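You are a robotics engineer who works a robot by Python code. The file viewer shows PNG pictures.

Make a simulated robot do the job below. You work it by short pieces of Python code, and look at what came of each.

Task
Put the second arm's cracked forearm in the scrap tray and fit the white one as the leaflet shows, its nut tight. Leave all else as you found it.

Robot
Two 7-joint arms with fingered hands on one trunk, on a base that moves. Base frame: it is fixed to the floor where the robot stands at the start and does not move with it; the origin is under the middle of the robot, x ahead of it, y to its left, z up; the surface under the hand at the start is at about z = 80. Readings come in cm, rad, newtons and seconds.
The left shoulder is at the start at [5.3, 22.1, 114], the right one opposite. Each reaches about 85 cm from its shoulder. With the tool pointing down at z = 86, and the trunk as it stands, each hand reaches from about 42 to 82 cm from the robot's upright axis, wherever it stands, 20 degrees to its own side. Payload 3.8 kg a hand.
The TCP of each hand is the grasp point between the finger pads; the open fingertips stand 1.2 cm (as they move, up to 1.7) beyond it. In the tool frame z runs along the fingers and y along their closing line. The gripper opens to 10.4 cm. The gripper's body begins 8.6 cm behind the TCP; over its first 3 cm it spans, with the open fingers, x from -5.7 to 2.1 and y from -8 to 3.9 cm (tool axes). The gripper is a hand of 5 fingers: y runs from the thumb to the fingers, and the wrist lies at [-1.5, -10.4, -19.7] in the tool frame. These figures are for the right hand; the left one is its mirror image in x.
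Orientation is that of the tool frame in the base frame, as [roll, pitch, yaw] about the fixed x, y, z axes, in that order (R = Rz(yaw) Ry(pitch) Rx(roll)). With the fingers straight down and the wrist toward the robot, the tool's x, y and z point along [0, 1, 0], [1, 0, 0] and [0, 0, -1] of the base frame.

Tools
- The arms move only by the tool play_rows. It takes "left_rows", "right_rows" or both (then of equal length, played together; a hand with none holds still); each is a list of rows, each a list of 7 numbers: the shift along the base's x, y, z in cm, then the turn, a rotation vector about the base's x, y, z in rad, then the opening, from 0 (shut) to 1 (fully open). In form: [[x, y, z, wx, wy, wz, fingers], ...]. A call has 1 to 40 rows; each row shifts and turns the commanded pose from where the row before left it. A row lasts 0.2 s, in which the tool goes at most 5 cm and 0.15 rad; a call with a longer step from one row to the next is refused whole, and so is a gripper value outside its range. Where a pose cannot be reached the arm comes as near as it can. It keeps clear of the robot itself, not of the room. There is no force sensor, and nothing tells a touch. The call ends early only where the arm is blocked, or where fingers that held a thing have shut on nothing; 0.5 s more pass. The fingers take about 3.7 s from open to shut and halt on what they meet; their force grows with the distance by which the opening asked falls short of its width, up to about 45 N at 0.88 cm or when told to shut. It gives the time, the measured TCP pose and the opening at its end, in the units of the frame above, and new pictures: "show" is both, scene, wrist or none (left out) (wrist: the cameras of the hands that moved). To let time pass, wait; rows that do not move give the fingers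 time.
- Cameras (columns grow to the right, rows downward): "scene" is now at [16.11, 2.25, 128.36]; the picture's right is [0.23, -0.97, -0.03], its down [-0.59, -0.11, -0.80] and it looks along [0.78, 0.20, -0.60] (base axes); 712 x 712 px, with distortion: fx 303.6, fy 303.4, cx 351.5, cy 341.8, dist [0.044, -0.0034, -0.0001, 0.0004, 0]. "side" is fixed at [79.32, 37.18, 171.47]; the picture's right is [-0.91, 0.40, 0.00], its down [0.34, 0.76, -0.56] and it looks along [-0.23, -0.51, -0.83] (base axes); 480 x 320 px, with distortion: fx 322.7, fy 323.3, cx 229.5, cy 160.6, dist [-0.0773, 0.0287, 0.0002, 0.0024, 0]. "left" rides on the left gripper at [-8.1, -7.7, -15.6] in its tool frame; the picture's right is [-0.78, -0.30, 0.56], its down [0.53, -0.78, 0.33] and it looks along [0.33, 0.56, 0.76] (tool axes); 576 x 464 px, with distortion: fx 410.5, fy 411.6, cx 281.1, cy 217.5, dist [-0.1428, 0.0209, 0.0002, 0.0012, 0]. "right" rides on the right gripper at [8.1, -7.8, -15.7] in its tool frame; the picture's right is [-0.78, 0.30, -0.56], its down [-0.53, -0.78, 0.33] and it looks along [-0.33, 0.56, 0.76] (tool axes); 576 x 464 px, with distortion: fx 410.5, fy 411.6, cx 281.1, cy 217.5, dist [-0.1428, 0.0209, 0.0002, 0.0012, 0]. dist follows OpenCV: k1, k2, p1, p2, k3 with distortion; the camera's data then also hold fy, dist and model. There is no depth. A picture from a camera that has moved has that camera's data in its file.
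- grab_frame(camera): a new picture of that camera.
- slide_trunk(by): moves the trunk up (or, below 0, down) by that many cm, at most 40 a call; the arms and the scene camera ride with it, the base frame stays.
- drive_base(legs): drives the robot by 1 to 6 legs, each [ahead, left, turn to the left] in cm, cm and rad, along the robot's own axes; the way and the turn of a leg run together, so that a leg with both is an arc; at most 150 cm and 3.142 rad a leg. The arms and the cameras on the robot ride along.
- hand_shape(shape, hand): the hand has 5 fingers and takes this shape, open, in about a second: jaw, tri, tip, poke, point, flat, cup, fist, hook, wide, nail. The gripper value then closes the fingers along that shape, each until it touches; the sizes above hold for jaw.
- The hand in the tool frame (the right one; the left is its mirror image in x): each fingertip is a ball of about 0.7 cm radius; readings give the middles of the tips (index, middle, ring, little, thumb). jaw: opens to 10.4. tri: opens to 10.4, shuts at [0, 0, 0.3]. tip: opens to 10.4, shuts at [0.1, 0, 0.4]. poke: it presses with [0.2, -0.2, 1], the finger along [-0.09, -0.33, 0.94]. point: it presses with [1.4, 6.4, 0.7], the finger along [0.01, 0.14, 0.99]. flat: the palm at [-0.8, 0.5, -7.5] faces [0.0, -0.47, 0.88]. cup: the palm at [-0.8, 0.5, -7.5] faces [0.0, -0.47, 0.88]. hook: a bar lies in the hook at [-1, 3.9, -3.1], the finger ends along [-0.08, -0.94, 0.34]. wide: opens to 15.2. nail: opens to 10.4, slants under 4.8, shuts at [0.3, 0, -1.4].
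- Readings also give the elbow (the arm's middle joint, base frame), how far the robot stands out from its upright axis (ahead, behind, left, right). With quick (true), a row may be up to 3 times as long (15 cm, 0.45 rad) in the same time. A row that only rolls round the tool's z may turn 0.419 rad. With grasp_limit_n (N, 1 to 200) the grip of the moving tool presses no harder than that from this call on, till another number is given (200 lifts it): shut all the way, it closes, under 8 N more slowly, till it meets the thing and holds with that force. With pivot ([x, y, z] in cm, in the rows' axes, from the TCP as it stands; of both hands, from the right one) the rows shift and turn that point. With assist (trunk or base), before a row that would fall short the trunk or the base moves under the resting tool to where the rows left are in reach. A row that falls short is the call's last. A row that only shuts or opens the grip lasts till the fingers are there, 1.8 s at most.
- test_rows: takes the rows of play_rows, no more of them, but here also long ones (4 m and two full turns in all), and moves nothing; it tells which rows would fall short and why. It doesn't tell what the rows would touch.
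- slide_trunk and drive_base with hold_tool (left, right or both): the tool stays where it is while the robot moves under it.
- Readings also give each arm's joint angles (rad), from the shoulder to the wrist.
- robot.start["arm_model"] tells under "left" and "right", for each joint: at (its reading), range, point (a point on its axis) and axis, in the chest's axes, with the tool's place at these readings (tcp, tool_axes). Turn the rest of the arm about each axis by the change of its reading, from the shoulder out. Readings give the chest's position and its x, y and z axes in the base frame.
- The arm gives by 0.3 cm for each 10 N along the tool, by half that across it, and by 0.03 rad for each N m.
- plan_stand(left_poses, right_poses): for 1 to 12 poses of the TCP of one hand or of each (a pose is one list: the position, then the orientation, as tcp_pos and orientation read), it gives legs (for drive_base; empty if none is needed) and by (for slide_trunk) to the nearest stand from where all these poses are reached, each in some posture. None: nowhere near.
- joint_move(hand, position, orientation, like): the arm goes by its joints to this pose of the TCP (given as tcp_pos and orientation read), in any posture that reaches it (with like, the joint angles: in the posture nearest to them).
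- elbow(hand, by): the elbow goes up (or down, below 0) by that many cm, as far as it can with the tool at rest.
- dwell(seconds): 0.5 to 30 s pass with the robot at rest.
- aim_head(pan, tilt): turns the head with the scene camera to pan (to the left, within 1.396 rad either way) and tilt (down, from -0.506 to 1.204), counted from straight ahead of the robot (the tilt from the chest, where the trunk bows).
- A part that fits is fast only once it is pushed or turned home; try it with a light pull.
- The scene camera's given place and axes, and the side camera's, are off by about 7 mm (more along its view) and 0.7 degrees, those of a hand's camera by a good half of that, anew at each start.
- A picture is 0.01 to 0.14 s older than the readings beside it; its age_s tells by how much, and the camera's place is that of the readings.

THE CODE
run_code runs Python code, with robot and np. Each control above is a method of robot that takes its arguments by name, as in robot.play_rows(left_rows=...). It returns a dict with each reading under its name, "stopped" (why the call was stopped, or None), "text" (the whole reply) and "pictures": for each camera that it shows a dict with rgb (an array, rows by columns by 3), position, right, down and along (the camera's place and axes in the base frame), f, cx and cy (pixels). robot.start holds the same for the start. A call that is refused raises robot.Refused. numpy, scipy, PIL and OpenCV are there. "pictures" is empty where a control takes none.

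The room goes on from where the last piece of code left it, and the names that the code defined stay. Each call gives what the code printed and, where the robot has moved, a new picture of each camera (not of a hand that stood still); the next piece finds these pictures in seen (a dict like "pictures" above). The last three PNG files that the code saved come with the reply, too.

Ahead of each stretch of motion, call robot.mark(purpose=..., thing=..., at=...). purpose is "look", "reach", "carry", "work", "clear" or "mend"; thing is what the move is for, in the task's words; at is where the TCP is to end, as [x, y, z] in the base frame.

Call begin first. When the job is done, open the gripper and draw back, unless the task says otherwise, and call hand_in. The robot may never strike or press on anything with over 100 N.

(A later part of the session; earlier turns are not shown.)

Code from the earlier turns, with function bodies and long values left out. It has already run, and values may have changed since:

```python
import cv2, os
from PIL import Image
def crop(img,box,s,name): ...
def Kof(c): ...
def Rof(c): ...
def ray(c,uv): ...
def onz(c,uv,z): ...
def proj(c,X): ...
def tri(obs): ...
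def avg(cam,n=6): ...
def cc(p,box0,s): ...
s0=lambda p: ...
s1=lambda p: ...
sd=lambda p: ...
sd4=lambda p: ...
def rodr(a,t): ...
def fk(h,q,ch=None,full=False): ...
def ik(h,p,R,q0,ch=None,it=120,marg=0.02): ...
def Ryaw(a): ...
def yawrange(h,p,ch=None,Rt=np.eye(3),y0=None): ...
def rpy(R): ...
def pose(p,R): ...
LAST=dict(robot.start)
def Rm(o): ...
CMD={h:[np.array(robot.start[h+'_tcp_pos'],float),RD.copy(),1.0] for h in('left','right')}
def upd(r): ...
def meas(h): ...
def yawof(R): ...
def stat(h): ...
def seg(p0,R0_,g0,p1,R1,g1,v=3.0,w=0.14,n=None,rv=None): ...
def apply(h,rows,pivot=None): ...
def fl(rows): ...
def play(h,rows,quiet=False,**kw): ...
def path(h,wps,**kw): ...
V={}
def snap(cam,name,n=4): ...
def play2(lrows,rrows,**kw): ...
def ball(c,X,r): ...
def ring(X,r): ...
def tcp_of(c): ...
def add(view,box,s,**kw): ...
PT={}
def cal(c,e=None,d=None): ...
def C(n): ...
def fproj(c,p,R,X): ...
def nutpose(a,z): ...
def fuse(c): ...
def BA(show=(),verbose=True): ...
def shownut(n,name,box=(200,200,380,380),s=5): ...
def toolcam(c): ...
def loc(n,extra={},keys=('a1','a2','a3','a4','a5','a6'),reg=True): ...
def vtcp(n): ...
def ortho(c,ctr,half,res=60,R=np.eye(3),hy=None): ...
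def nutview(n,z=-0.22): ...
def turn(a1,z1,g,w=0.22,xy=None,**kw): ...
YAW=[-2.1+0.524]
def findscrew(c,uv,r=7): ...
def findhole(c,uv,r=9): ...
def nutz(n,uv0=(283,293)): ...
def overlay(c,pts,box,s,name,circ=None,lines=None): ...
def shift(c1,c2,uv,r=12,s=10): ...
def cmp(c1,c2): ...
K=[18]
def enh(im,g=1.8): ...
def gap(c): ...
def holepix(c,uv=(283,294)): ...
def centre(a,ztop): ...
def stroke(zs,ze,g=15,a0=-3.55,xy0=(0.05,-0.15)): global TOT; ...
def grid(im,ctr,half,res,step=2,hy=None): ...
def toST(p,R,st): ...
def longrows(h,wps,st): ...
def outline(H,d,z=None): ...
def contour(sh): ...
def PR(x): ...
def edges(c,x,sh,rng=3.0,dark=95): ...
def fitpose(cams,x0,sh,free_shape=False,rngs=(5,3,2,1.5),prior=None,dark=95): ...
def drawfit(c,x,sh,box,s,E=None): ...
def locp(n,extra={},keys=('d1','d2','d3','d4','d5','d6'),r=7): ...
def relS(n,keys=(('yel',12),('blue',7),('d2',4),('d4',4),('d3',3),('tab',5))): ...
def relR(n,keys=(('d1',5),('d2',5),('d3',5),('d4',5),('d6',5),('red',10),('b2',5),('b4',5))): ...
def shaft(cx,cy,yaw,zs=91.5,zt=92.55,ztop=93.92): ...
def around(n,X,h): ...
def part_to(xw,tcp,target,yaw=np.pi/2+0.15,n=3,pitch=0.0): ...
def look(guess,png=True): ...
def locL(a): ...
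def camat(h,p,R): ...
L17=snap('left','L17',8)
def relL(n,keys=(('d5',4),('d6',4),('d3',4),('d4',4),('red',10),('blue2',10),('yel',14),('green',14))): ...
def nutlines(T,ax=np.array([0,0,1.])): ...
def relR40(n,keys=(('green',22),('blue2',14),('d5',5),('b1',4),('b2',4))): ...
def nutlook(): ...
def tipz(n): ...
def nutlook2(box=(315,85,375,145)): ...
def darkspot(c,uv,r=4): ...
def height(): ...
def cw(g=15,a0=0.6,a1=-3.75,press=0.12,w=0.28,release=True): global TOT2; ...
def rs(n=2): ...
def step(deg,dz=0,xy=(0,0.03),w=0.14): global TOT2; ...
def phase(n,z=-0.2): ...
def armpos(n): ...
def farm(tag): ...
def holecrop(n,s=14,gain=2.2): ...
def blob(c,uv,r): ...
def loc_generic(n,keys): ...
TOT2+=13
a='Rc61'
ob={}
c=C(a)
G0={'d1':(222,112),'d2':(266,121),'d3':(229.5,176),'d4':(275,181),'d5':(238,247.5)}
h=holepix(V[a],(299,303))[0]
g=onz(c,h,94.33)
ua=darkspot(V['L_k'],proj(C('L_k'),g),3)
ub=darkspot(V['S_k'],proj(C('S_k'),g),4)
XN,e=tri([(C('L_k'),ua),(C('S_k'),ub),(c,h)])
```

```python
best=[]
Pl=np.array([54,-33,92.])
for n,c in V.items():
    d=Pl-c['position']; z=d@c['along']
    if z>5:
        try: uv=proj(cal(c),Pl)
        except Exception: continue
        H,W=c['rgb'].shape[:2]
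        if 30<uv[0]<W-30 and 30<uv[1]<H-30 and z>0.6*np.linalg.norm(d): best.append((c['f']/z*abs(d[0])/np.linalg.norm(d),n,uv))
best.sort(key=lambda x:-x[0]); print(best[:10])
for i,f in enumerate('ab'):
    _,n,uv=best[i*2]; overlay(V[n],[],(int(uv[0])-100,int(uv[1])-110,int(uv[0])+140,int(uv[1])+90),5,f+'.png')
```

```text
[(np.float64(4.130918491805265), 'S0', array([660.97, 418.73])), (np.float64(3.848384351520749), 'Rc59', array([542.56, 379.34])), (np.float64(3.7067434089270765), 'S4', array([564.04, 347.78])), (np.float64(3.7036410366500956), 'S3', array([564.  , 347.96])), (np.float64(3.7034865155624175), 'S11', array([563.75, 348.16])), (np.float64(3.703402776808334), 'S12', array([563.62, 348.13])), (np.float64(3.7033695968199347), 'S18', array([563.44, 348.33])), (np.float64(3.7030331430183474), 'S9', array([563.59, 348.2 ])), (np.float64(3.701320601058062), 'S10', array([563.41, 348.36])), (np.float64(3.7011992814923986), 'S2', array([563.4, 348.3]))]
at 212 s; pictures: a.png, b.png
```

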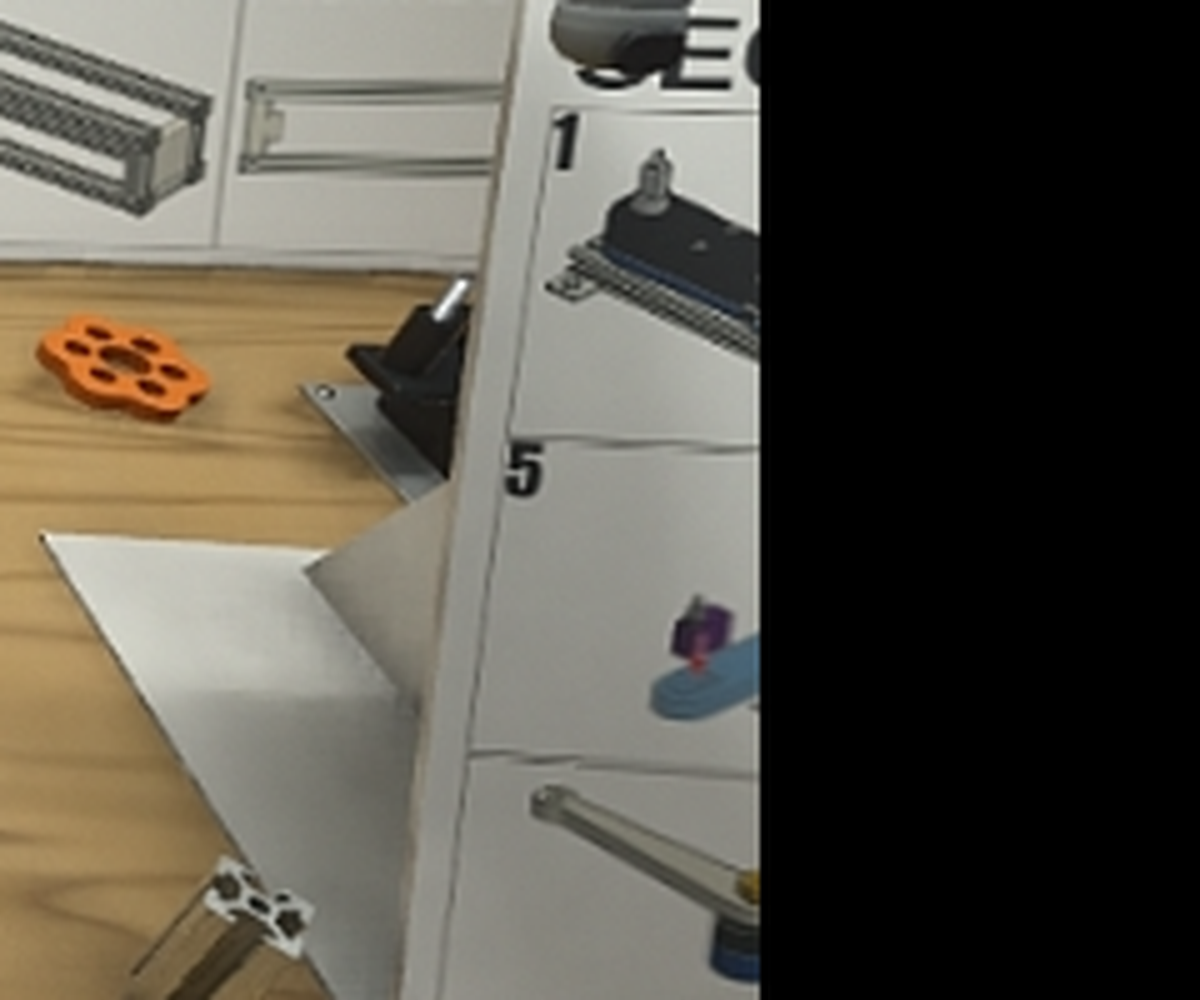

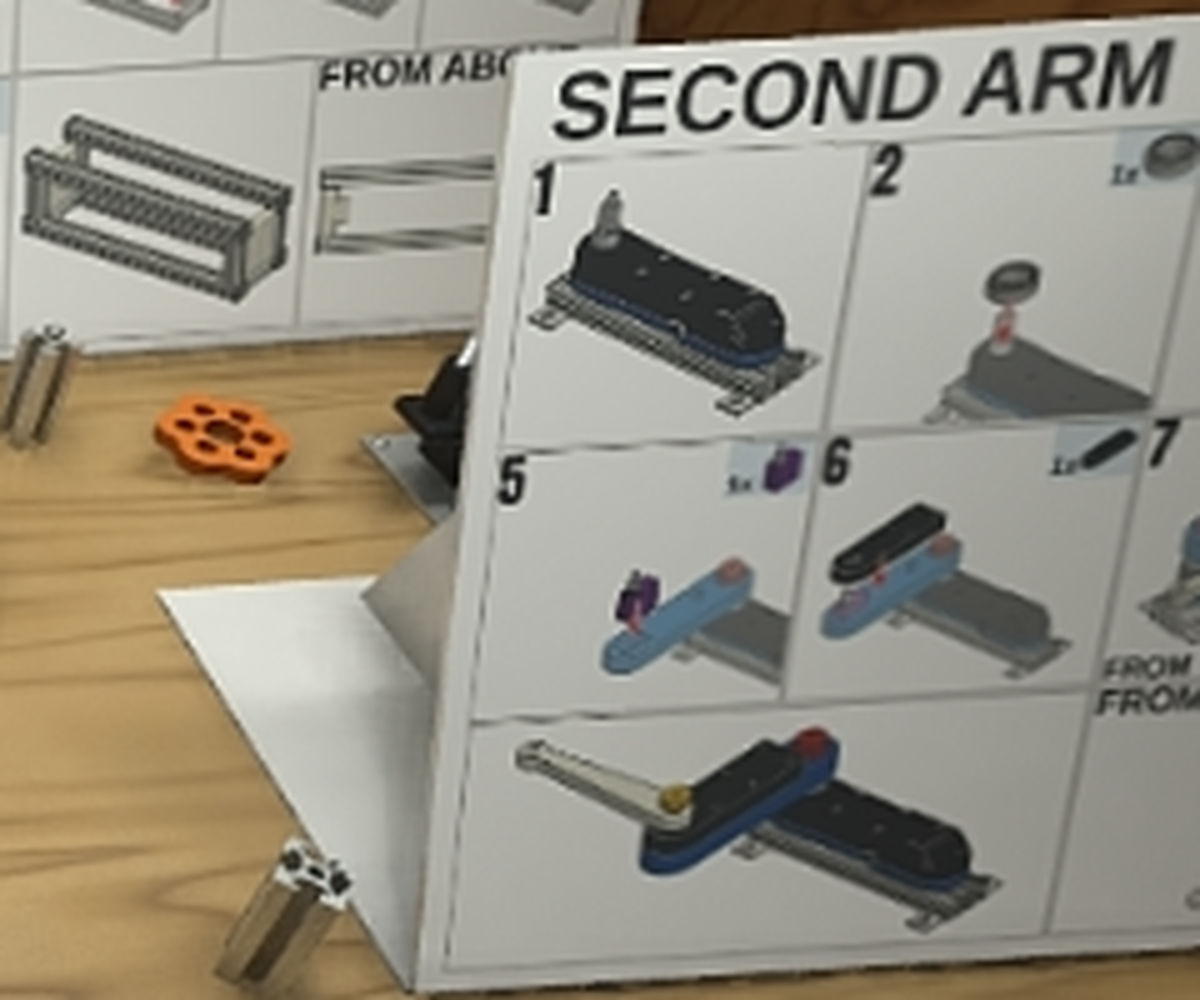

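```python
robot.mark(purpose='mend',thing='yellow nut',at=[47.15,-3.38,94.18])
a1=np.radians(-109); p0=CMD['right'][0]; dp=np.array([47.1,-3.2,94.28])-p0; da=(a1-YAW[0])/5
rows=[[*(dp*f),0,0,da,g] for f,g in zip((0.35,0.35,0.2,0.1,0),(0.38,0.38,0.38,0.35,0.32))]
play('right',rows); YAW[0]=a1
a,_=rs(4); print(tcp_of(V[a])[0],CMD['right'][0]); d=centre(a,94.35); print(d)
overlay(V[a],[],(210,220,350,360),5,'a.png');
```

```text
Traceback (most recent call last):
  File "code98", line 4, in <module>
    play('right',rows); YAW[0]=a1
    ~~~~^^^^^^^^^^^^^^
  File "code7", line 27, in play
    r=upd(robot.play_rows(**{h+'_rows':fl(rows)},**kw))
          ~~~~~~~~~~~~~~~^^^^^^^^^^^^^^^^^^^^^^^^^^^^^
Refused: row 1 steps farther than a row can; nothing moved
at 212 s; pictures: scene, side
```

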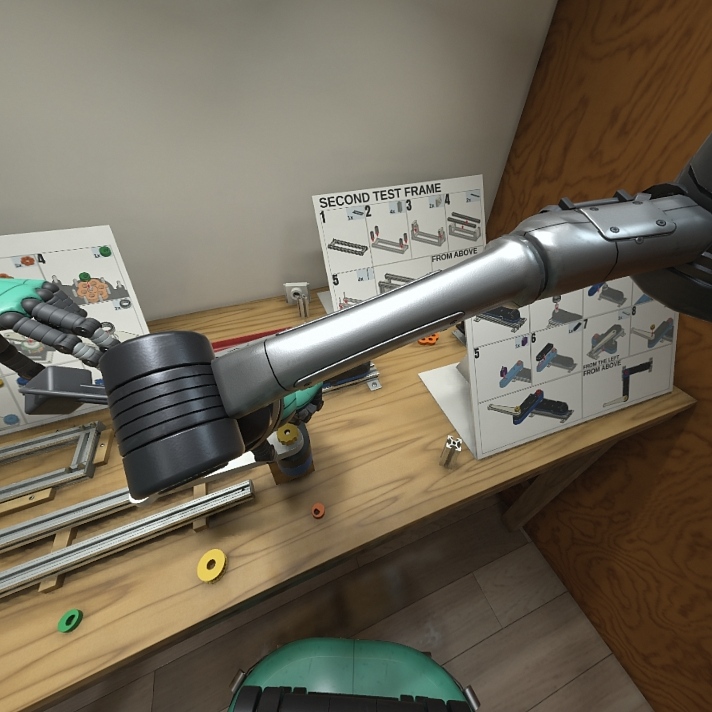

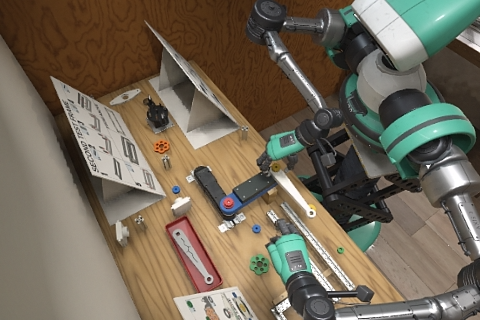

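```python
dA=a1-YAW[0]
rows=[[*(dp/3),0,0,-0.14,0.38]]*3+[[0,0,0,0,0,(dA+0.42)/4,g] for g in (0.38,0.38,0.35,0.32)]
play('right',rows); YAW[0]=a1
a,_=rs(4); print(tcp_of(V[a])[0],CMD['right'][0]); d=centre(a,94.35); print(d)
overlay(V[a],[],(210,220,350,360),5,'a.png');
```

```text
right t 213.5 stop None pos [47.21 -3.34 94.3 ] err [ 0.11 -0.14  0.02] rerr(mrad) [-5.  3. -2.] yaw -1.905 open 3.29
   q [1.946, -0.218, -1.763, 1.426, -1.243, 2.018, 0.113] elbow [39.03, -23.64, 119.78] chest [12.18, -3.15, 114.59] 
   tips [[0.89, 2.25, 0.38], [-0.94, 2.4, 0.38], [-2.54, -0.8, -5.59], [-3.56, -0.77, -6.21], [-0.02, -2.24, 0.23]]
Rc62 hole [282.05 294.13] [11.1 13.8] phase 11.8 yaw -109.1 world 22.8 amp 16.7
[47.24 -3.29 94.38] [47.1  -3.2  94.28]
  nut in tool [-0.12  0.02  0.03] corr [-0.12  0.02  0.  ] [11.1 13.8]
[-0.12  0.02]
at 213 s; pictures: scene, right, side, a.png
```

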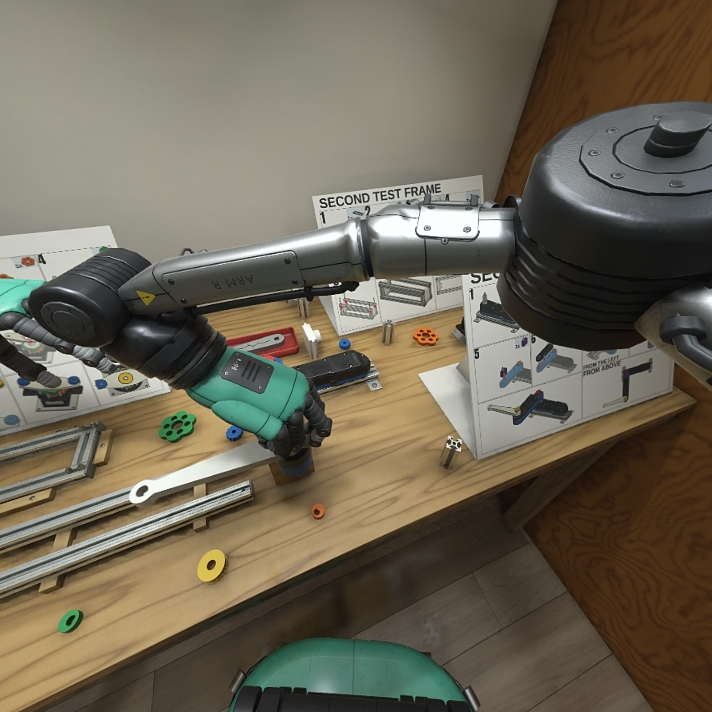

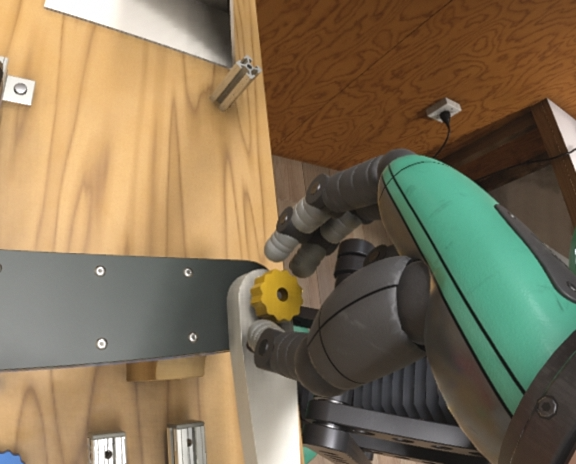

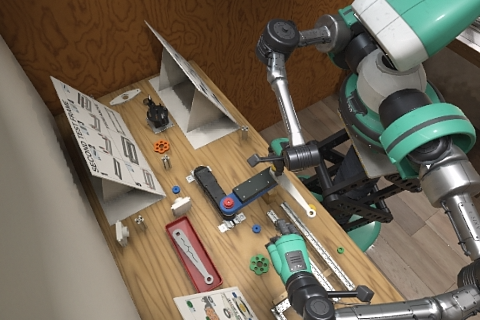

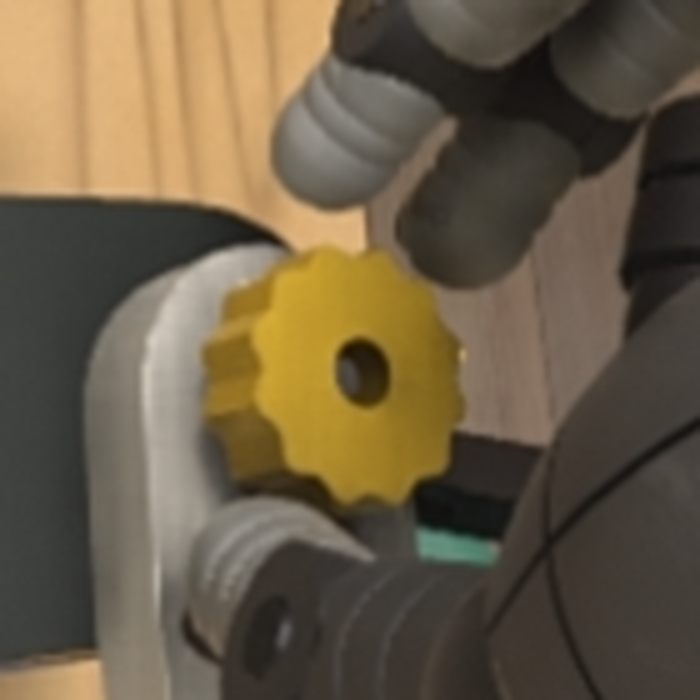

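```python
robot.mark(purpose='mend',thing='yellow nut and upper arm',at=[47.12,-2.7,94.18])
play('right',[[-0.14,0.05,-0.14,0,0,0,0.3],[0]*6+[0.0]],grasp_limit_n=16)
a,_=rs(4); print(tcp_of(V[a])[0])
t=np.array(LAST['right_fingertips'])
if abs(t[0,1]-t[1,1])<0.35 and abs(t[4,0])<0.25:
    play('right',[[0.01,0.18,0.02,0,0,-np.radians(11.3)/3,0]]*3); YAW[0]-=np.radians(11.3); TOT2+=11.3
    b,_=rs(8); print(tcp_of(V[b])[0],CMD['right'][0])
    Image.fromarray(np.hstack([overlay(V[n],[],(210,220,350,360),4,None) for n in(a,b,'R4')])).save('a.png')
    Image.fromarray(np.hstack([holecrop(n) for n in(a,b,'R4','R9')])).save('b.png')
farm('l')
```

```text
right t 215.4 stop None pos [47.15 -3.28 94.07] err [ 0.19 -0.13 -0.07] rerr(mrad) [-3.  2.  4.] yaw -1.899 open 1.83
   q [1.944, -0.218, -1.763, 1.433, -1.244, 2.014, 0.117] elbow [38.94, -23.56, 119.64] chest [12.18, -3.15, 114.58] 
   tips [[0.97, 1.65, 0.36], [-0.87, 1.5, 0.26], [-2.51, -0.71, -6.02], [-3.59, -0.85, -6.68], [-0.02, -1.74, 0.25]]
Rc63 hole [280.82 291.18] [11.2 13.9] phase 12.8 yaw -108.8 world 24.0 amp 15.4
[47.02 -3.29 94.12]
right t 216.6 stop None pos [47.13 -2.74 94.03] err [ 0.14 -0.13 -0.17] rerr(mrad) [-1.  0.  5.] yaw -2.095 open 1.7
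   q [1.92, -0.234, -1.756, 1.349, -1.166, 2.019, 0.264] elbow [39.17, -22.86, 118.98] chest [12.18, -3.15, 114.57] 
   tips [[0.87, 1.57, 0.4], [-0.98, 1.52, 0.45], [-2.48, -0.37, -6.5], [-3.75, -0.5, -7.01], [-0.19, -1.7, 0.25]]
Rc64 hole [282.12 292.45] [11.2 14. ] phase 16.9 yaw -120.0 world 16.9 amp 8.0
[47.08 -2.8  94.14] [46.99 -2.61 94.2 ]
L_l ['red', 'blue2', 'yel', 'green', 'tab2', 'tab3'] d [ 0.03  0.03 -0.07] [1.61 0.   1.62] res 0.23
[('d3', array([-1.5, -1. ]), 0.97), ('d4', array([-0.9, -0.8]), 0.96), ('d5', array([-1.4, -1. ]), 0.97), ('d6', array([-1.2, -0.6]), 0.94)]
S_l ['yel', 'blue', 'tab', 'green', 'lf3'] d [ 0.   -0.   -0.01] [-0.35  0.02  0.37] res 0.12
n [146, 119] med 0.16556879659735219 bloom [0.05 0.09] pos [47.06 -2.83 92.84] rpy deg [-0.17  0.19 95.06]
n [146, 119] med 0.16629080117030504 bloom [0.05 0.09] pos [47.06 -2.83 92.84] rpy deg [-0.2   0.19 95.06]
n [146, 119] med 0.16492886494197465 bloom [0.05 0.09] pos [47.06 -2.83 92.84] rpy deg [-0.2   0.19 95.06]
n [145, 118] med 0.16420723142853327 bloom [0.04 0.09] pos [47.06 -2.83 92.84] rpy deg [-0.18  0.18 95.05]
best [47.06 -2.83 92.84] [-0.17  0.19 95.06]
at 217 s; pictures: scene, right, side, a.png, b.png
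```

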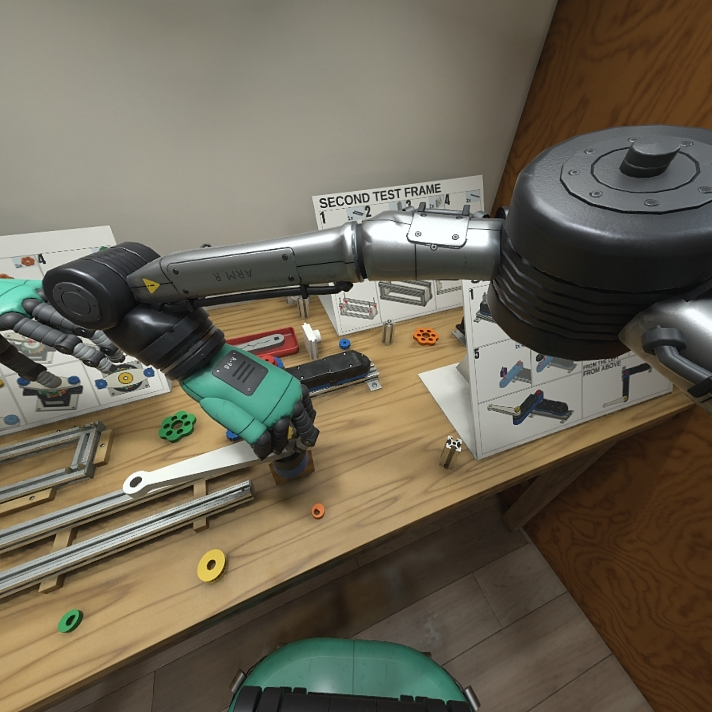

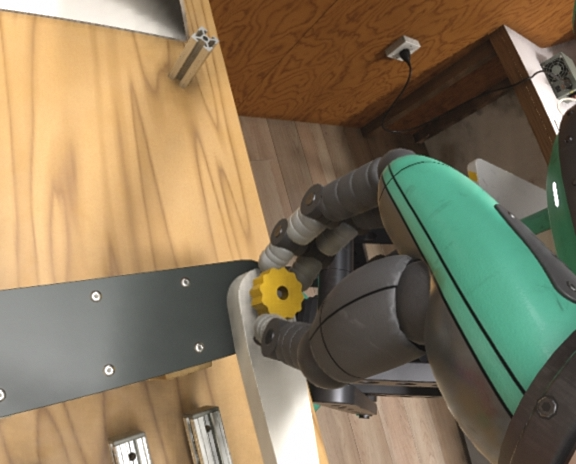

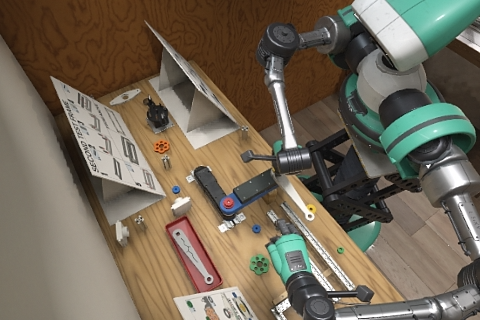

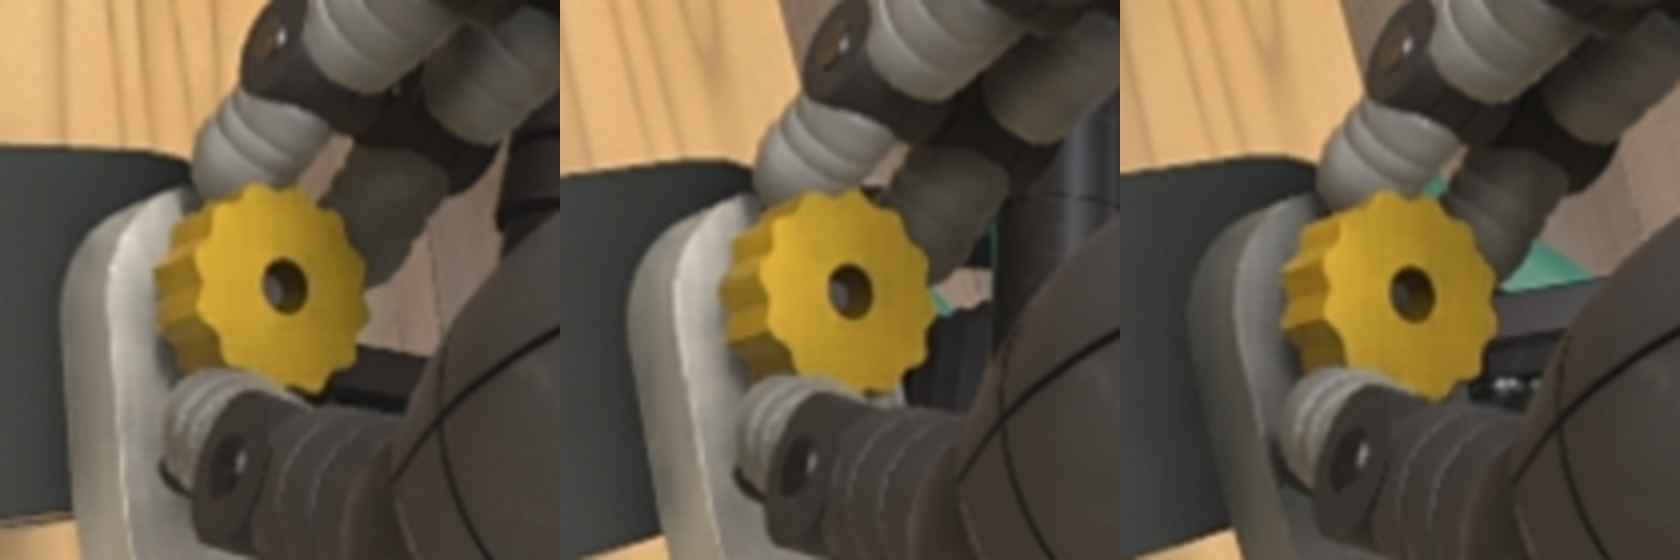

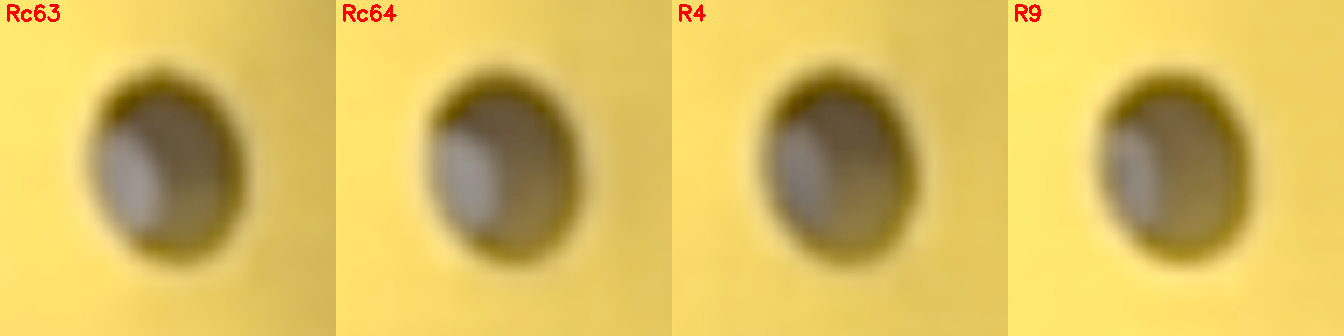

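```python
def prof(n):
    h,_=holepix(V[n],(283,292)); im=V[n]['rgb'].astype(np.float32)
    dirv=np.array([np.cos(np.radians(-22)),np.sin(np.radians(-22))]); nv=np.array([-dirv[1],dirv[0]])
    s=np.arange(-4,3,0.05); acc=0
    for o in(-1.5,-.75,0,.75,1.5):
        q=(h+np.outer(s,dirv)+o*nv).astype(np.float32); acc=acc+cv2.remap(im,q[None,:,0],q[None,:,1],cv2.INTER_CUBIC)[0]/5
    y=acc@[0.3,0.59,0.11]; g=np.clip(-np.gradient(y),0,None)*(abs(s+0.7)<1.6); return (g**2*s).sum()/(g**2).sum(),g.sum()
for n in ('R4','R5','R6','R9','Rc42','Rc43','Rc49','Rc50','Rc58','Rc59','Rc62','Rc63','Rc64'): print(n,np.round(prof(n),2))
robot.mark(purpose='work',thing='yellow nut',at=[47.12,-2.7,94.18])
ph0=16.9
for i in range(3):
    ph=step(9,0,xy=(-0.12,0.1),w=0.08)
    lag=(ph-ph0+10)%30-10; ph0=ph; t=np.array(LAST['right_fingertips']); h=holepix(V['Rc%d'%K[0]],(283,292))[0]; print('   lag',lag,t[[0,1,4]].tolist())
    if lag>5 or abs(t[4,0])>0.45 or h[0]>286.5: break
farm('m')
overlay(V['Rc%d'%K[0]],[],(210,220,350,360),5,'a.png');
```

```text
R4 [-0.98 17.04]
R5 [-0.46  3.35]
R6 [-0.07  0.5 ]
R9 [-1.53 17.9 ]
Rc42 [-1.05 19.79]
Rc43 [-1.38 49.22]
Rc49 [-1.75  6.86]
Rc50 [-0.68 11.65]
Rc58 [-1.27 33.42]
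Rc59 [-0.92 23.18]
Rc62 [-1.06 36.09]
Rc63 [-1.1  41.98]
Rc64 [-0.99 35.04]
Rc65 hole [283.7  293.67] [11.1 14.1] phase 27.7 yaw -129.0 world 18.7 amp 15.8
   turns 4.36 tips x [ 0.85 -0.98 -0.37] open 1.66 tcp [47.13 -2.75 94.04] yaw err 0.005
   lag 10.754997065053061 [[0.85, 1.34, 0.39], [-0.98, 1.52, 0.45], [-0.37, -1.72, 0.31]]
L_m ['red', 'blue2', 'yel', 'green', 'tab2', 'tab3'] d [ 0.03  0.03 -0.07] [ 1.64 -0.01  1.66] res 0.24
[('d3', array([-1.5, -1. ]), 0.97), ('d4', array([-0.9, -0.8]), 0.98), ('d5', array([-1.4, -0.7]), 0.96), ('d6', array([-0.8, -0.6]), 0.92)]
S_m ['yel', 'blue', 'tab', 'green', 'lf3'] d [-0.   -0.01 -0.  ] [-0.32  0.02  0.51] res 0.17
n [70, 57] med 0.2583288557207559 bloom [-0.79  0.04] pos [47.03 -2.94 92.8 ] rpy deg [42.54  2.22 95.74]
n [150, 123] med 0.16172199704846787 bloom [0.1  0.07] pos [47.05 -2.79 92.82] rpy deg [-0.29 -0.1  94.64]
n [150, 123] med 0.16078927462587525 bloom [0.1  0.07] pos [47.05 -2.79 92.82] rpy deg [-0.29 -0.1  94.64]
n [85, 58] med 0.36270756296137746 bloom [0.01 0.24] pos [47.05 -3.44 92.73] rpy deg [48.98  2.3  95.9 ]
best [47.05 -2.79 92.82] [-0.29 -0.1  94.64]
at 217 s; pictures: scene, right, side, a.png
```

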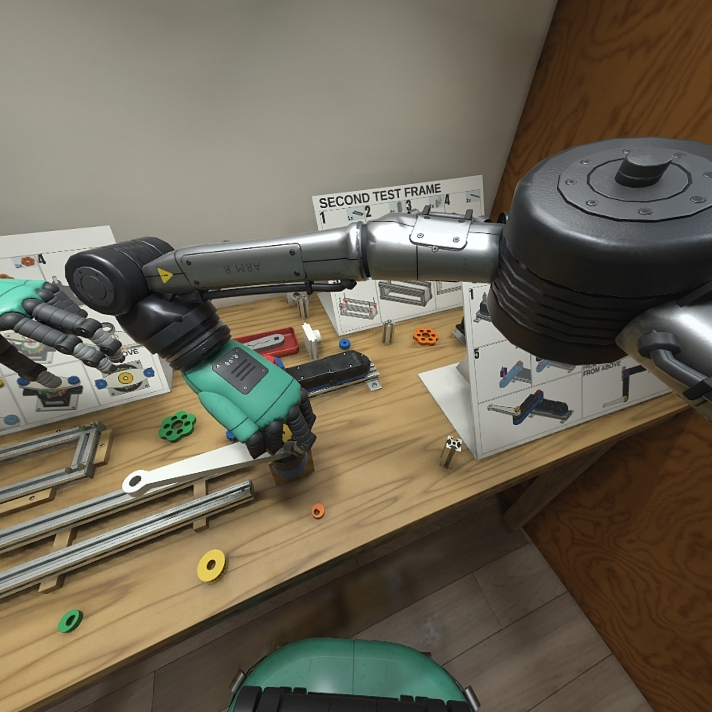

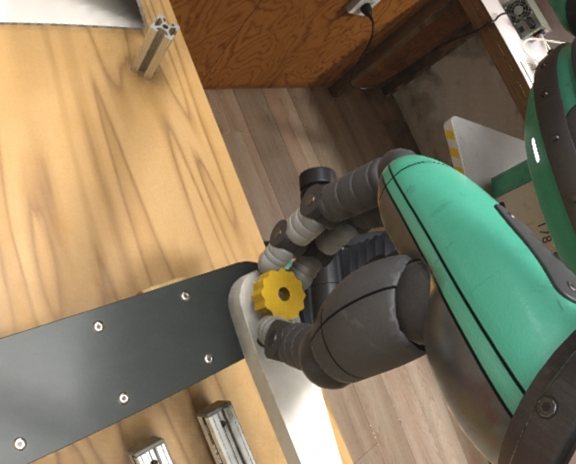

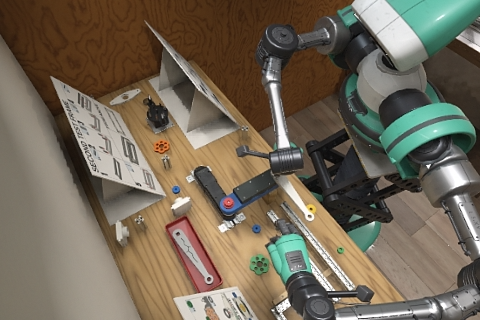

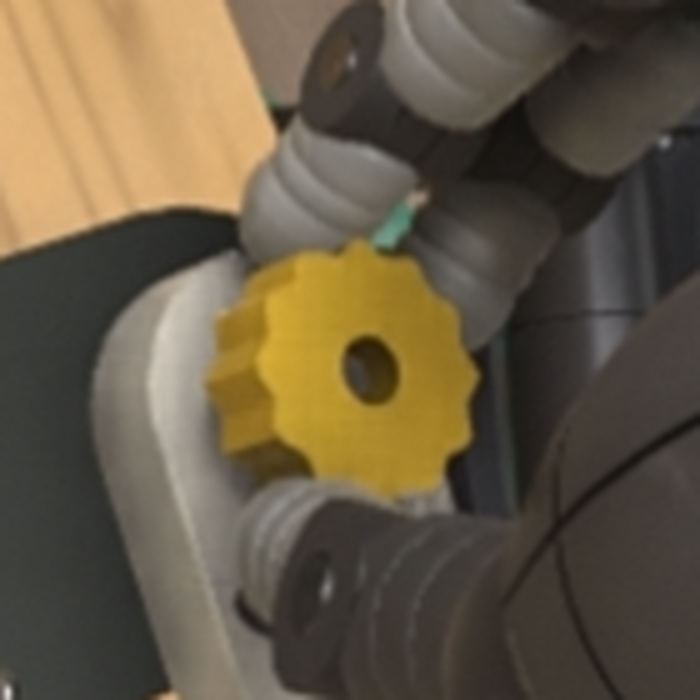

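```python
turn(YAW[0]-np.radians(9),CMD['right'][0][2],0,w=0.08,xy=(-0.12,0.12),quiet=True,grasp_limit_n=13); TOT2+=9
a,ph=rs(4); print(np.array(LAST['right_fingertips'])[[0,1,4]].tolist(),tcp_of(V[a])[0],LAST['right_opening'],prof(a))
farm('o')
Image.fromarray(np.hstack([overlay(V[n],[],(210,220,350,360),4,None) for n in('Rc65',a)])).save('a.png')
```

```text
Rc66 hole [284.97 294.72] [11.  14.1] phase 2.7 yaw -138.1 world 14.6 amp 11.2
[[0.85, 1.34, 0.39], [-0.89, 1.6, 0.24], [-0.35, -1.8, 0.3]] [47.13 -2.57 94.01] 1.68 (np.float64(-0.8540074245347107), np.float64(19.76004767417907))
L_o ['red', 'blue2', 'yel', 'green', 'tab2', 'tab3'] d [ 0.03  0.03 -0.07] [1.58 0.06 1.83] res 0.23
[('d3', array([-1.4, -0.3]), 0.94), ('d4', array([-0.4, -0.7]), 0.97), ('d5', array([-0.5, -0.1]), 0.96), ('d6', array([-0.1, -0.3]), 0.94)]
S_o ['yel', 'blue', 'tab', 'green', 'lf3'] d [-0.   -0.   -0.01] [-0.47  0.1   0.76] res 0.10
n [146, 125] med 0.15015212623289367 bloom [0.2  0.07] pos [47.06 -2.59 92.8 ] rpy deg [-0.48 -0.27 93.64]
n [146, 125] med 0.15388066134370101 bloom [0.2  0.08] pos [47.06 -2.59 92.8 ] rpy deg [-0.47 -0.28 93.64]
n [146, 125] med 0.1516224842773277 bloom [0.2  0.08] pos [47.06 -2.59 92.8 ] rpy deg [-0.47 -0.27 93.64]
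n [42, 62] med 0.7481026463032651 bloom [-0.01  0.09] pos [47.55 -2.96 93.05] rpy deg [ 7.87  3.08 99.  ]
best [47.06 -2.59 92.8 ] [-0.48 -0.27 93.64]
at 218 s; pictures: scene, right, side, a.png
```

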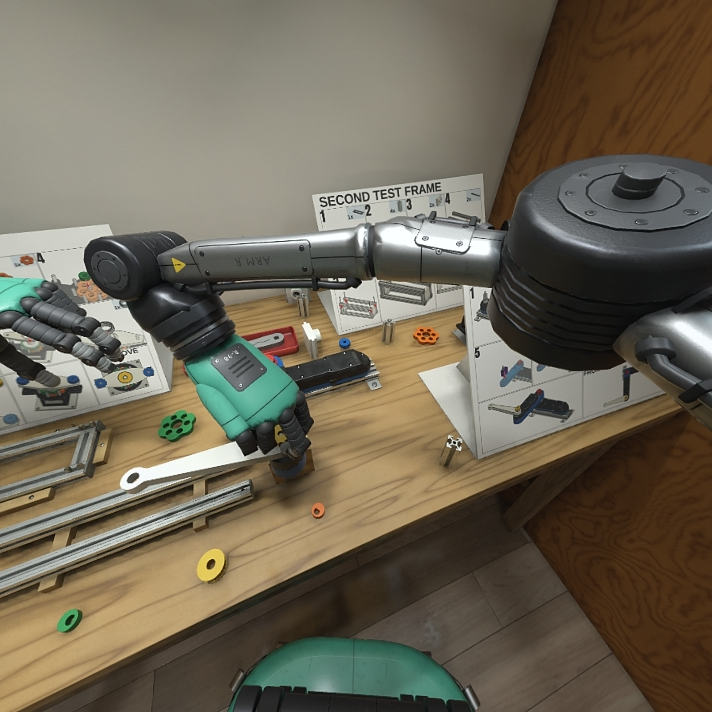

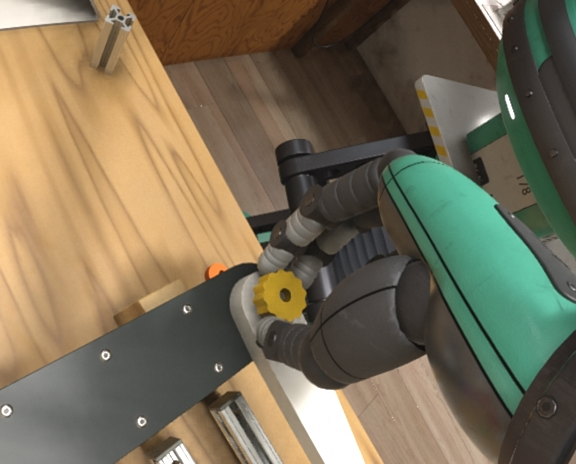

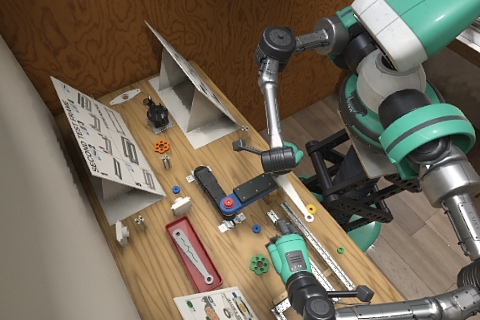

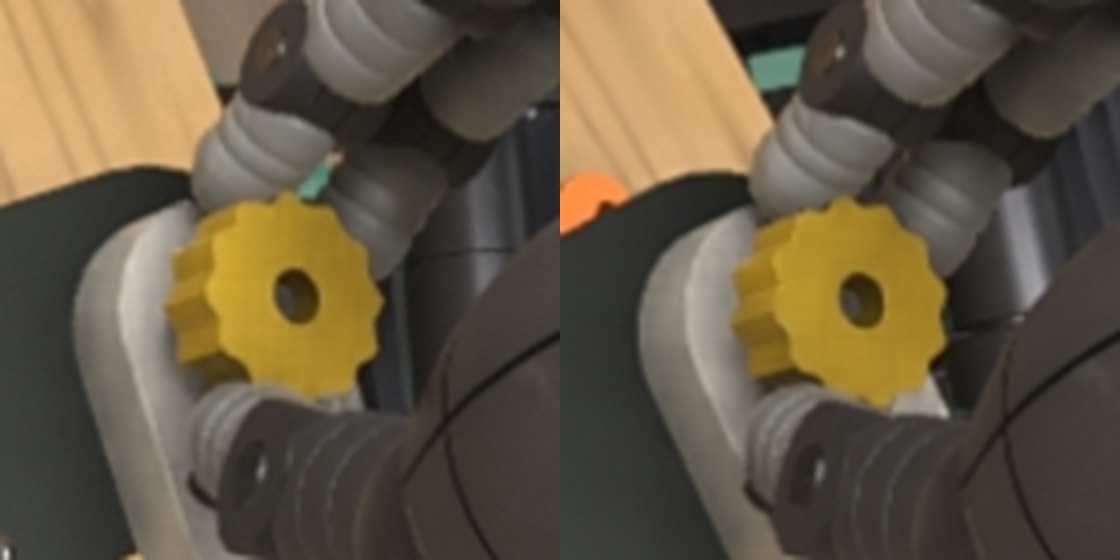

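```python
turn(YAW[0]-np.radians(9),CMD['right'][0][2]+0.02,0,w=0.06,xy=(-0.14,0.12),quiet=True); TOT2+=9
a,ph=rs(4); print(np.array(LAST['right_fingertips'])[[0,1,4]].tolist(),tcp_of(V[a])[0],LAST['right_opening'],prof(a))
farm('p')
Image.fromarray(np.hstack([overlay(V[n],[],(210,220,350,360),4,None) for n in('Rc66',a)])).save('a.png')
```

```text
Rc67 hole [291.65 280.19] [15.3 17.1] phase 7.2 yaw -147.3 world 9.9 amp 6.6
code101:7: RuntimeWarning: invalid value encountered in scalar divide
  y=acc@[0.3,0.59,0.11]; g=np.clip(-np.gradient(y),0,None)*(abs(s+0.7)<1.6); return (g**2*s).sum()/(g**2).sum(),g.sum()
[[0.74, 0.86, 0.11], [-0.85, 0.96, 0.17], [0.41, -0.38, -0.12]] [47.15 -2.84 94.2 ] 1.34 (np.float64(nan), np.float64(0.0))
L_p ['red', 'blue2', 'yel', 'green', 'tab2', 'tab3'] d [0.05 0.   0.02] [-0.21 -0.31  1.55] res 0.15
[('d3', array([1.2, 3. ]), 0.99), ('d4', array([2.2, 0.2]), 0.91), ('d5', array([3. , 3.5]), 0.92), ('d6', array([3.8, 0.5]), 0.93)]
S_p ['yel', 'blue', 'tab', 'green', 'lf3'] d [ 0.   -0.   -0.01] [-0.17  0.05  0.46] res 0.14
n [142, 135] med 0.17644534872724194 bloom [0.17 0.09] pos [46.99 -1.29 92.92] rpy deg [ 0.03  4.13 92.09]
n [79, 73] med 0.18535292001346795 bloom [0.82 0.46] pos [46.95 -3.1  92.74] rpy deg [11.05  3.42 91.91]
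n [79, 73] med 0.17900495112271522 bloom [0.8  0.59] pos [46.95 -3.09 92.75] rpy deg [11.59  3.44 91.9 ]
n [37, 58] med 0.22481567653436174 bloom [-0.02  0.03] pos [46.89 -1.63 93.7 ] rpy deg [-2.79  9.89 94.74]
best [46.99 -1.29 92.92] [ 0.03  4.13 92.09]
at 219 s; pictures: scene, right, side, a.png
```

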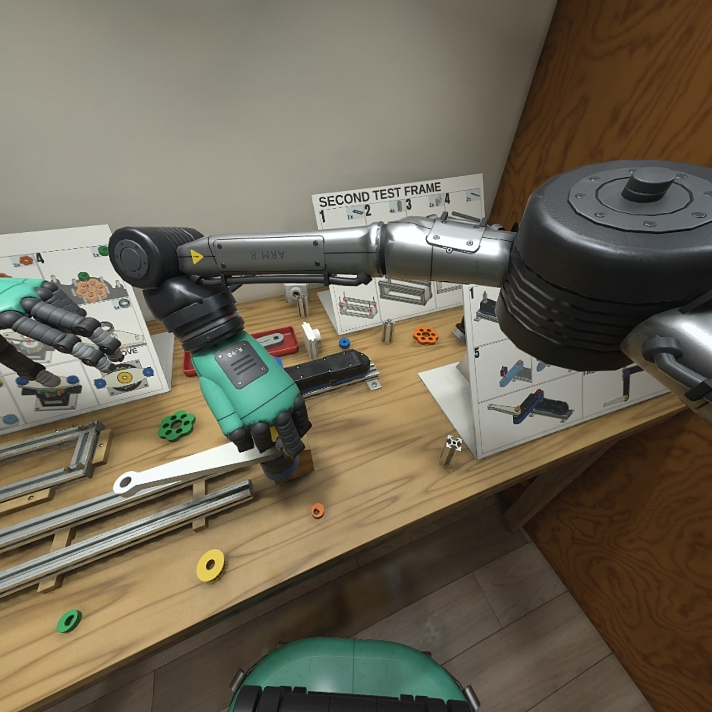

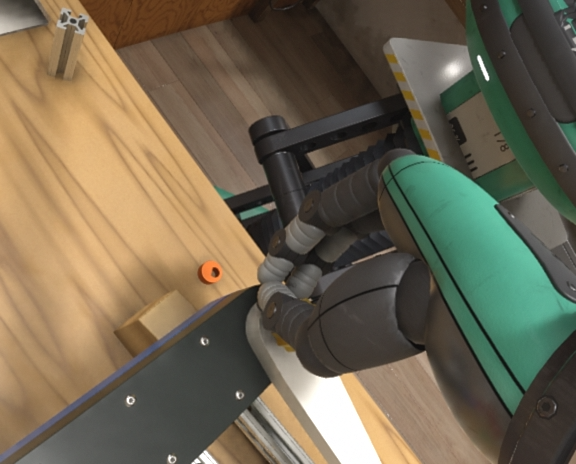

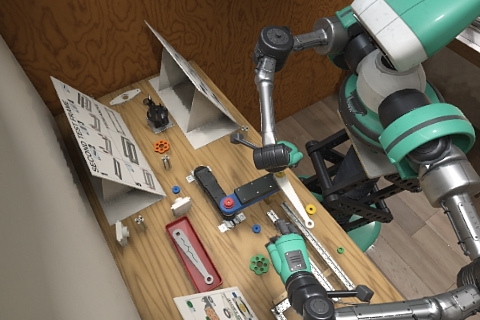

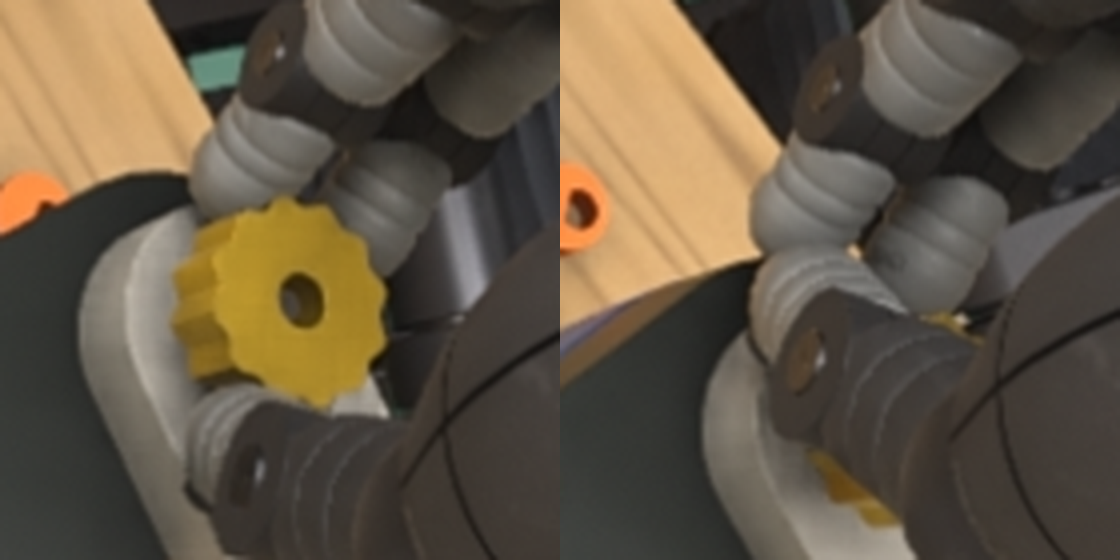

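```python
robot.mark(purpose='mend',thing='yellow nut',at=[47.55,-3.45,94.25])
play('right',[[0.27,-0.42,0.03,0,0,0,0.0],[0.18,-0.28,0.03,0,0,0,0.1],[0]*6+[0.38]])
K[0]+=1; a='Rc%d'%K[0]; snap('right',a,4); fuse(V[a])
farm('q')
Image.fromarray(np.vstack([overlay(V['L_n12'],[],(230,70,500,260),4,None),overlay(V['L_q'],[],(230,70,500,260),4,None)])).save('a.png')
overlay(V[a],[],(100,200,400,464),4,'b.png');
```

```text
right t 220.8 stop None pos [47.57 -3.59 94.09] err [ 0.12 -0.34 -0.19] rerr(mrad) [-3.  1.  2.] yaw -2.569 open 4.0
   q [1.862, -0.176, -1.726, 1.251, -1.014, 1.986, 0.634] elbow [39.47, -25.16, 117.2] chest [12.1, -3.45, 114.47] 
   tips [[0.95, 2.7, 0.37], [-0.89, 2.77, 0.45], [-2.61, -0.73, -5.45], [-3.58, -0.87, -6.14], [-0.01, -2.77, 0.29]]
L_q ['red', 'blue2', 'yel', 'green', 'tab2', 'tab3'] d [ 0.04 -0.02 -0.  ] [-0.47  0.11  1.56] res 0.19
[('d3', array([0.3, 1.7]), 0.97), ('d4', array([ 2.1, -0.3]), 0.94), ('d5', array([2. , 2.4]), 0.94), ('d6', array([3.2, 0.4]), 0.95)]
S_q ['yel', 'blue', 'tab', 'green', 'lf3'] d [ 0. -0. -0.] [-0.16  0.06  0.35] res 0.08
n [67, 134] med 0.30187987802925115 bloom [-0.02  0.22] pos [47.13 -2.05 92.59] rpy deg [ 1.23 -0.94 94.74]
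n [79, 55] med 0.20443980002302709 bloom [ 0.18 -0.08] pos [47.   -3.05 92.83] rpy deg [23.87  2.22 92.85]
n [80, 50] med 0.19073908582511692 bloom [ 0.3  -0.06] pos [46.98 -3.16 92.78] rpy deg [27.87  2.33 92.89]
n [164, 141] med 0.20550274476572536 bloom [0.19 0.07] pos [46.99 -1.66 92.83] rpy deg [-0.78  2.22 92.99]
best [46.99 -1.66 92.83] [-0.78  2.22 92.99]
at 221 s; pictures: scene, right, side, a.png, b.png
```

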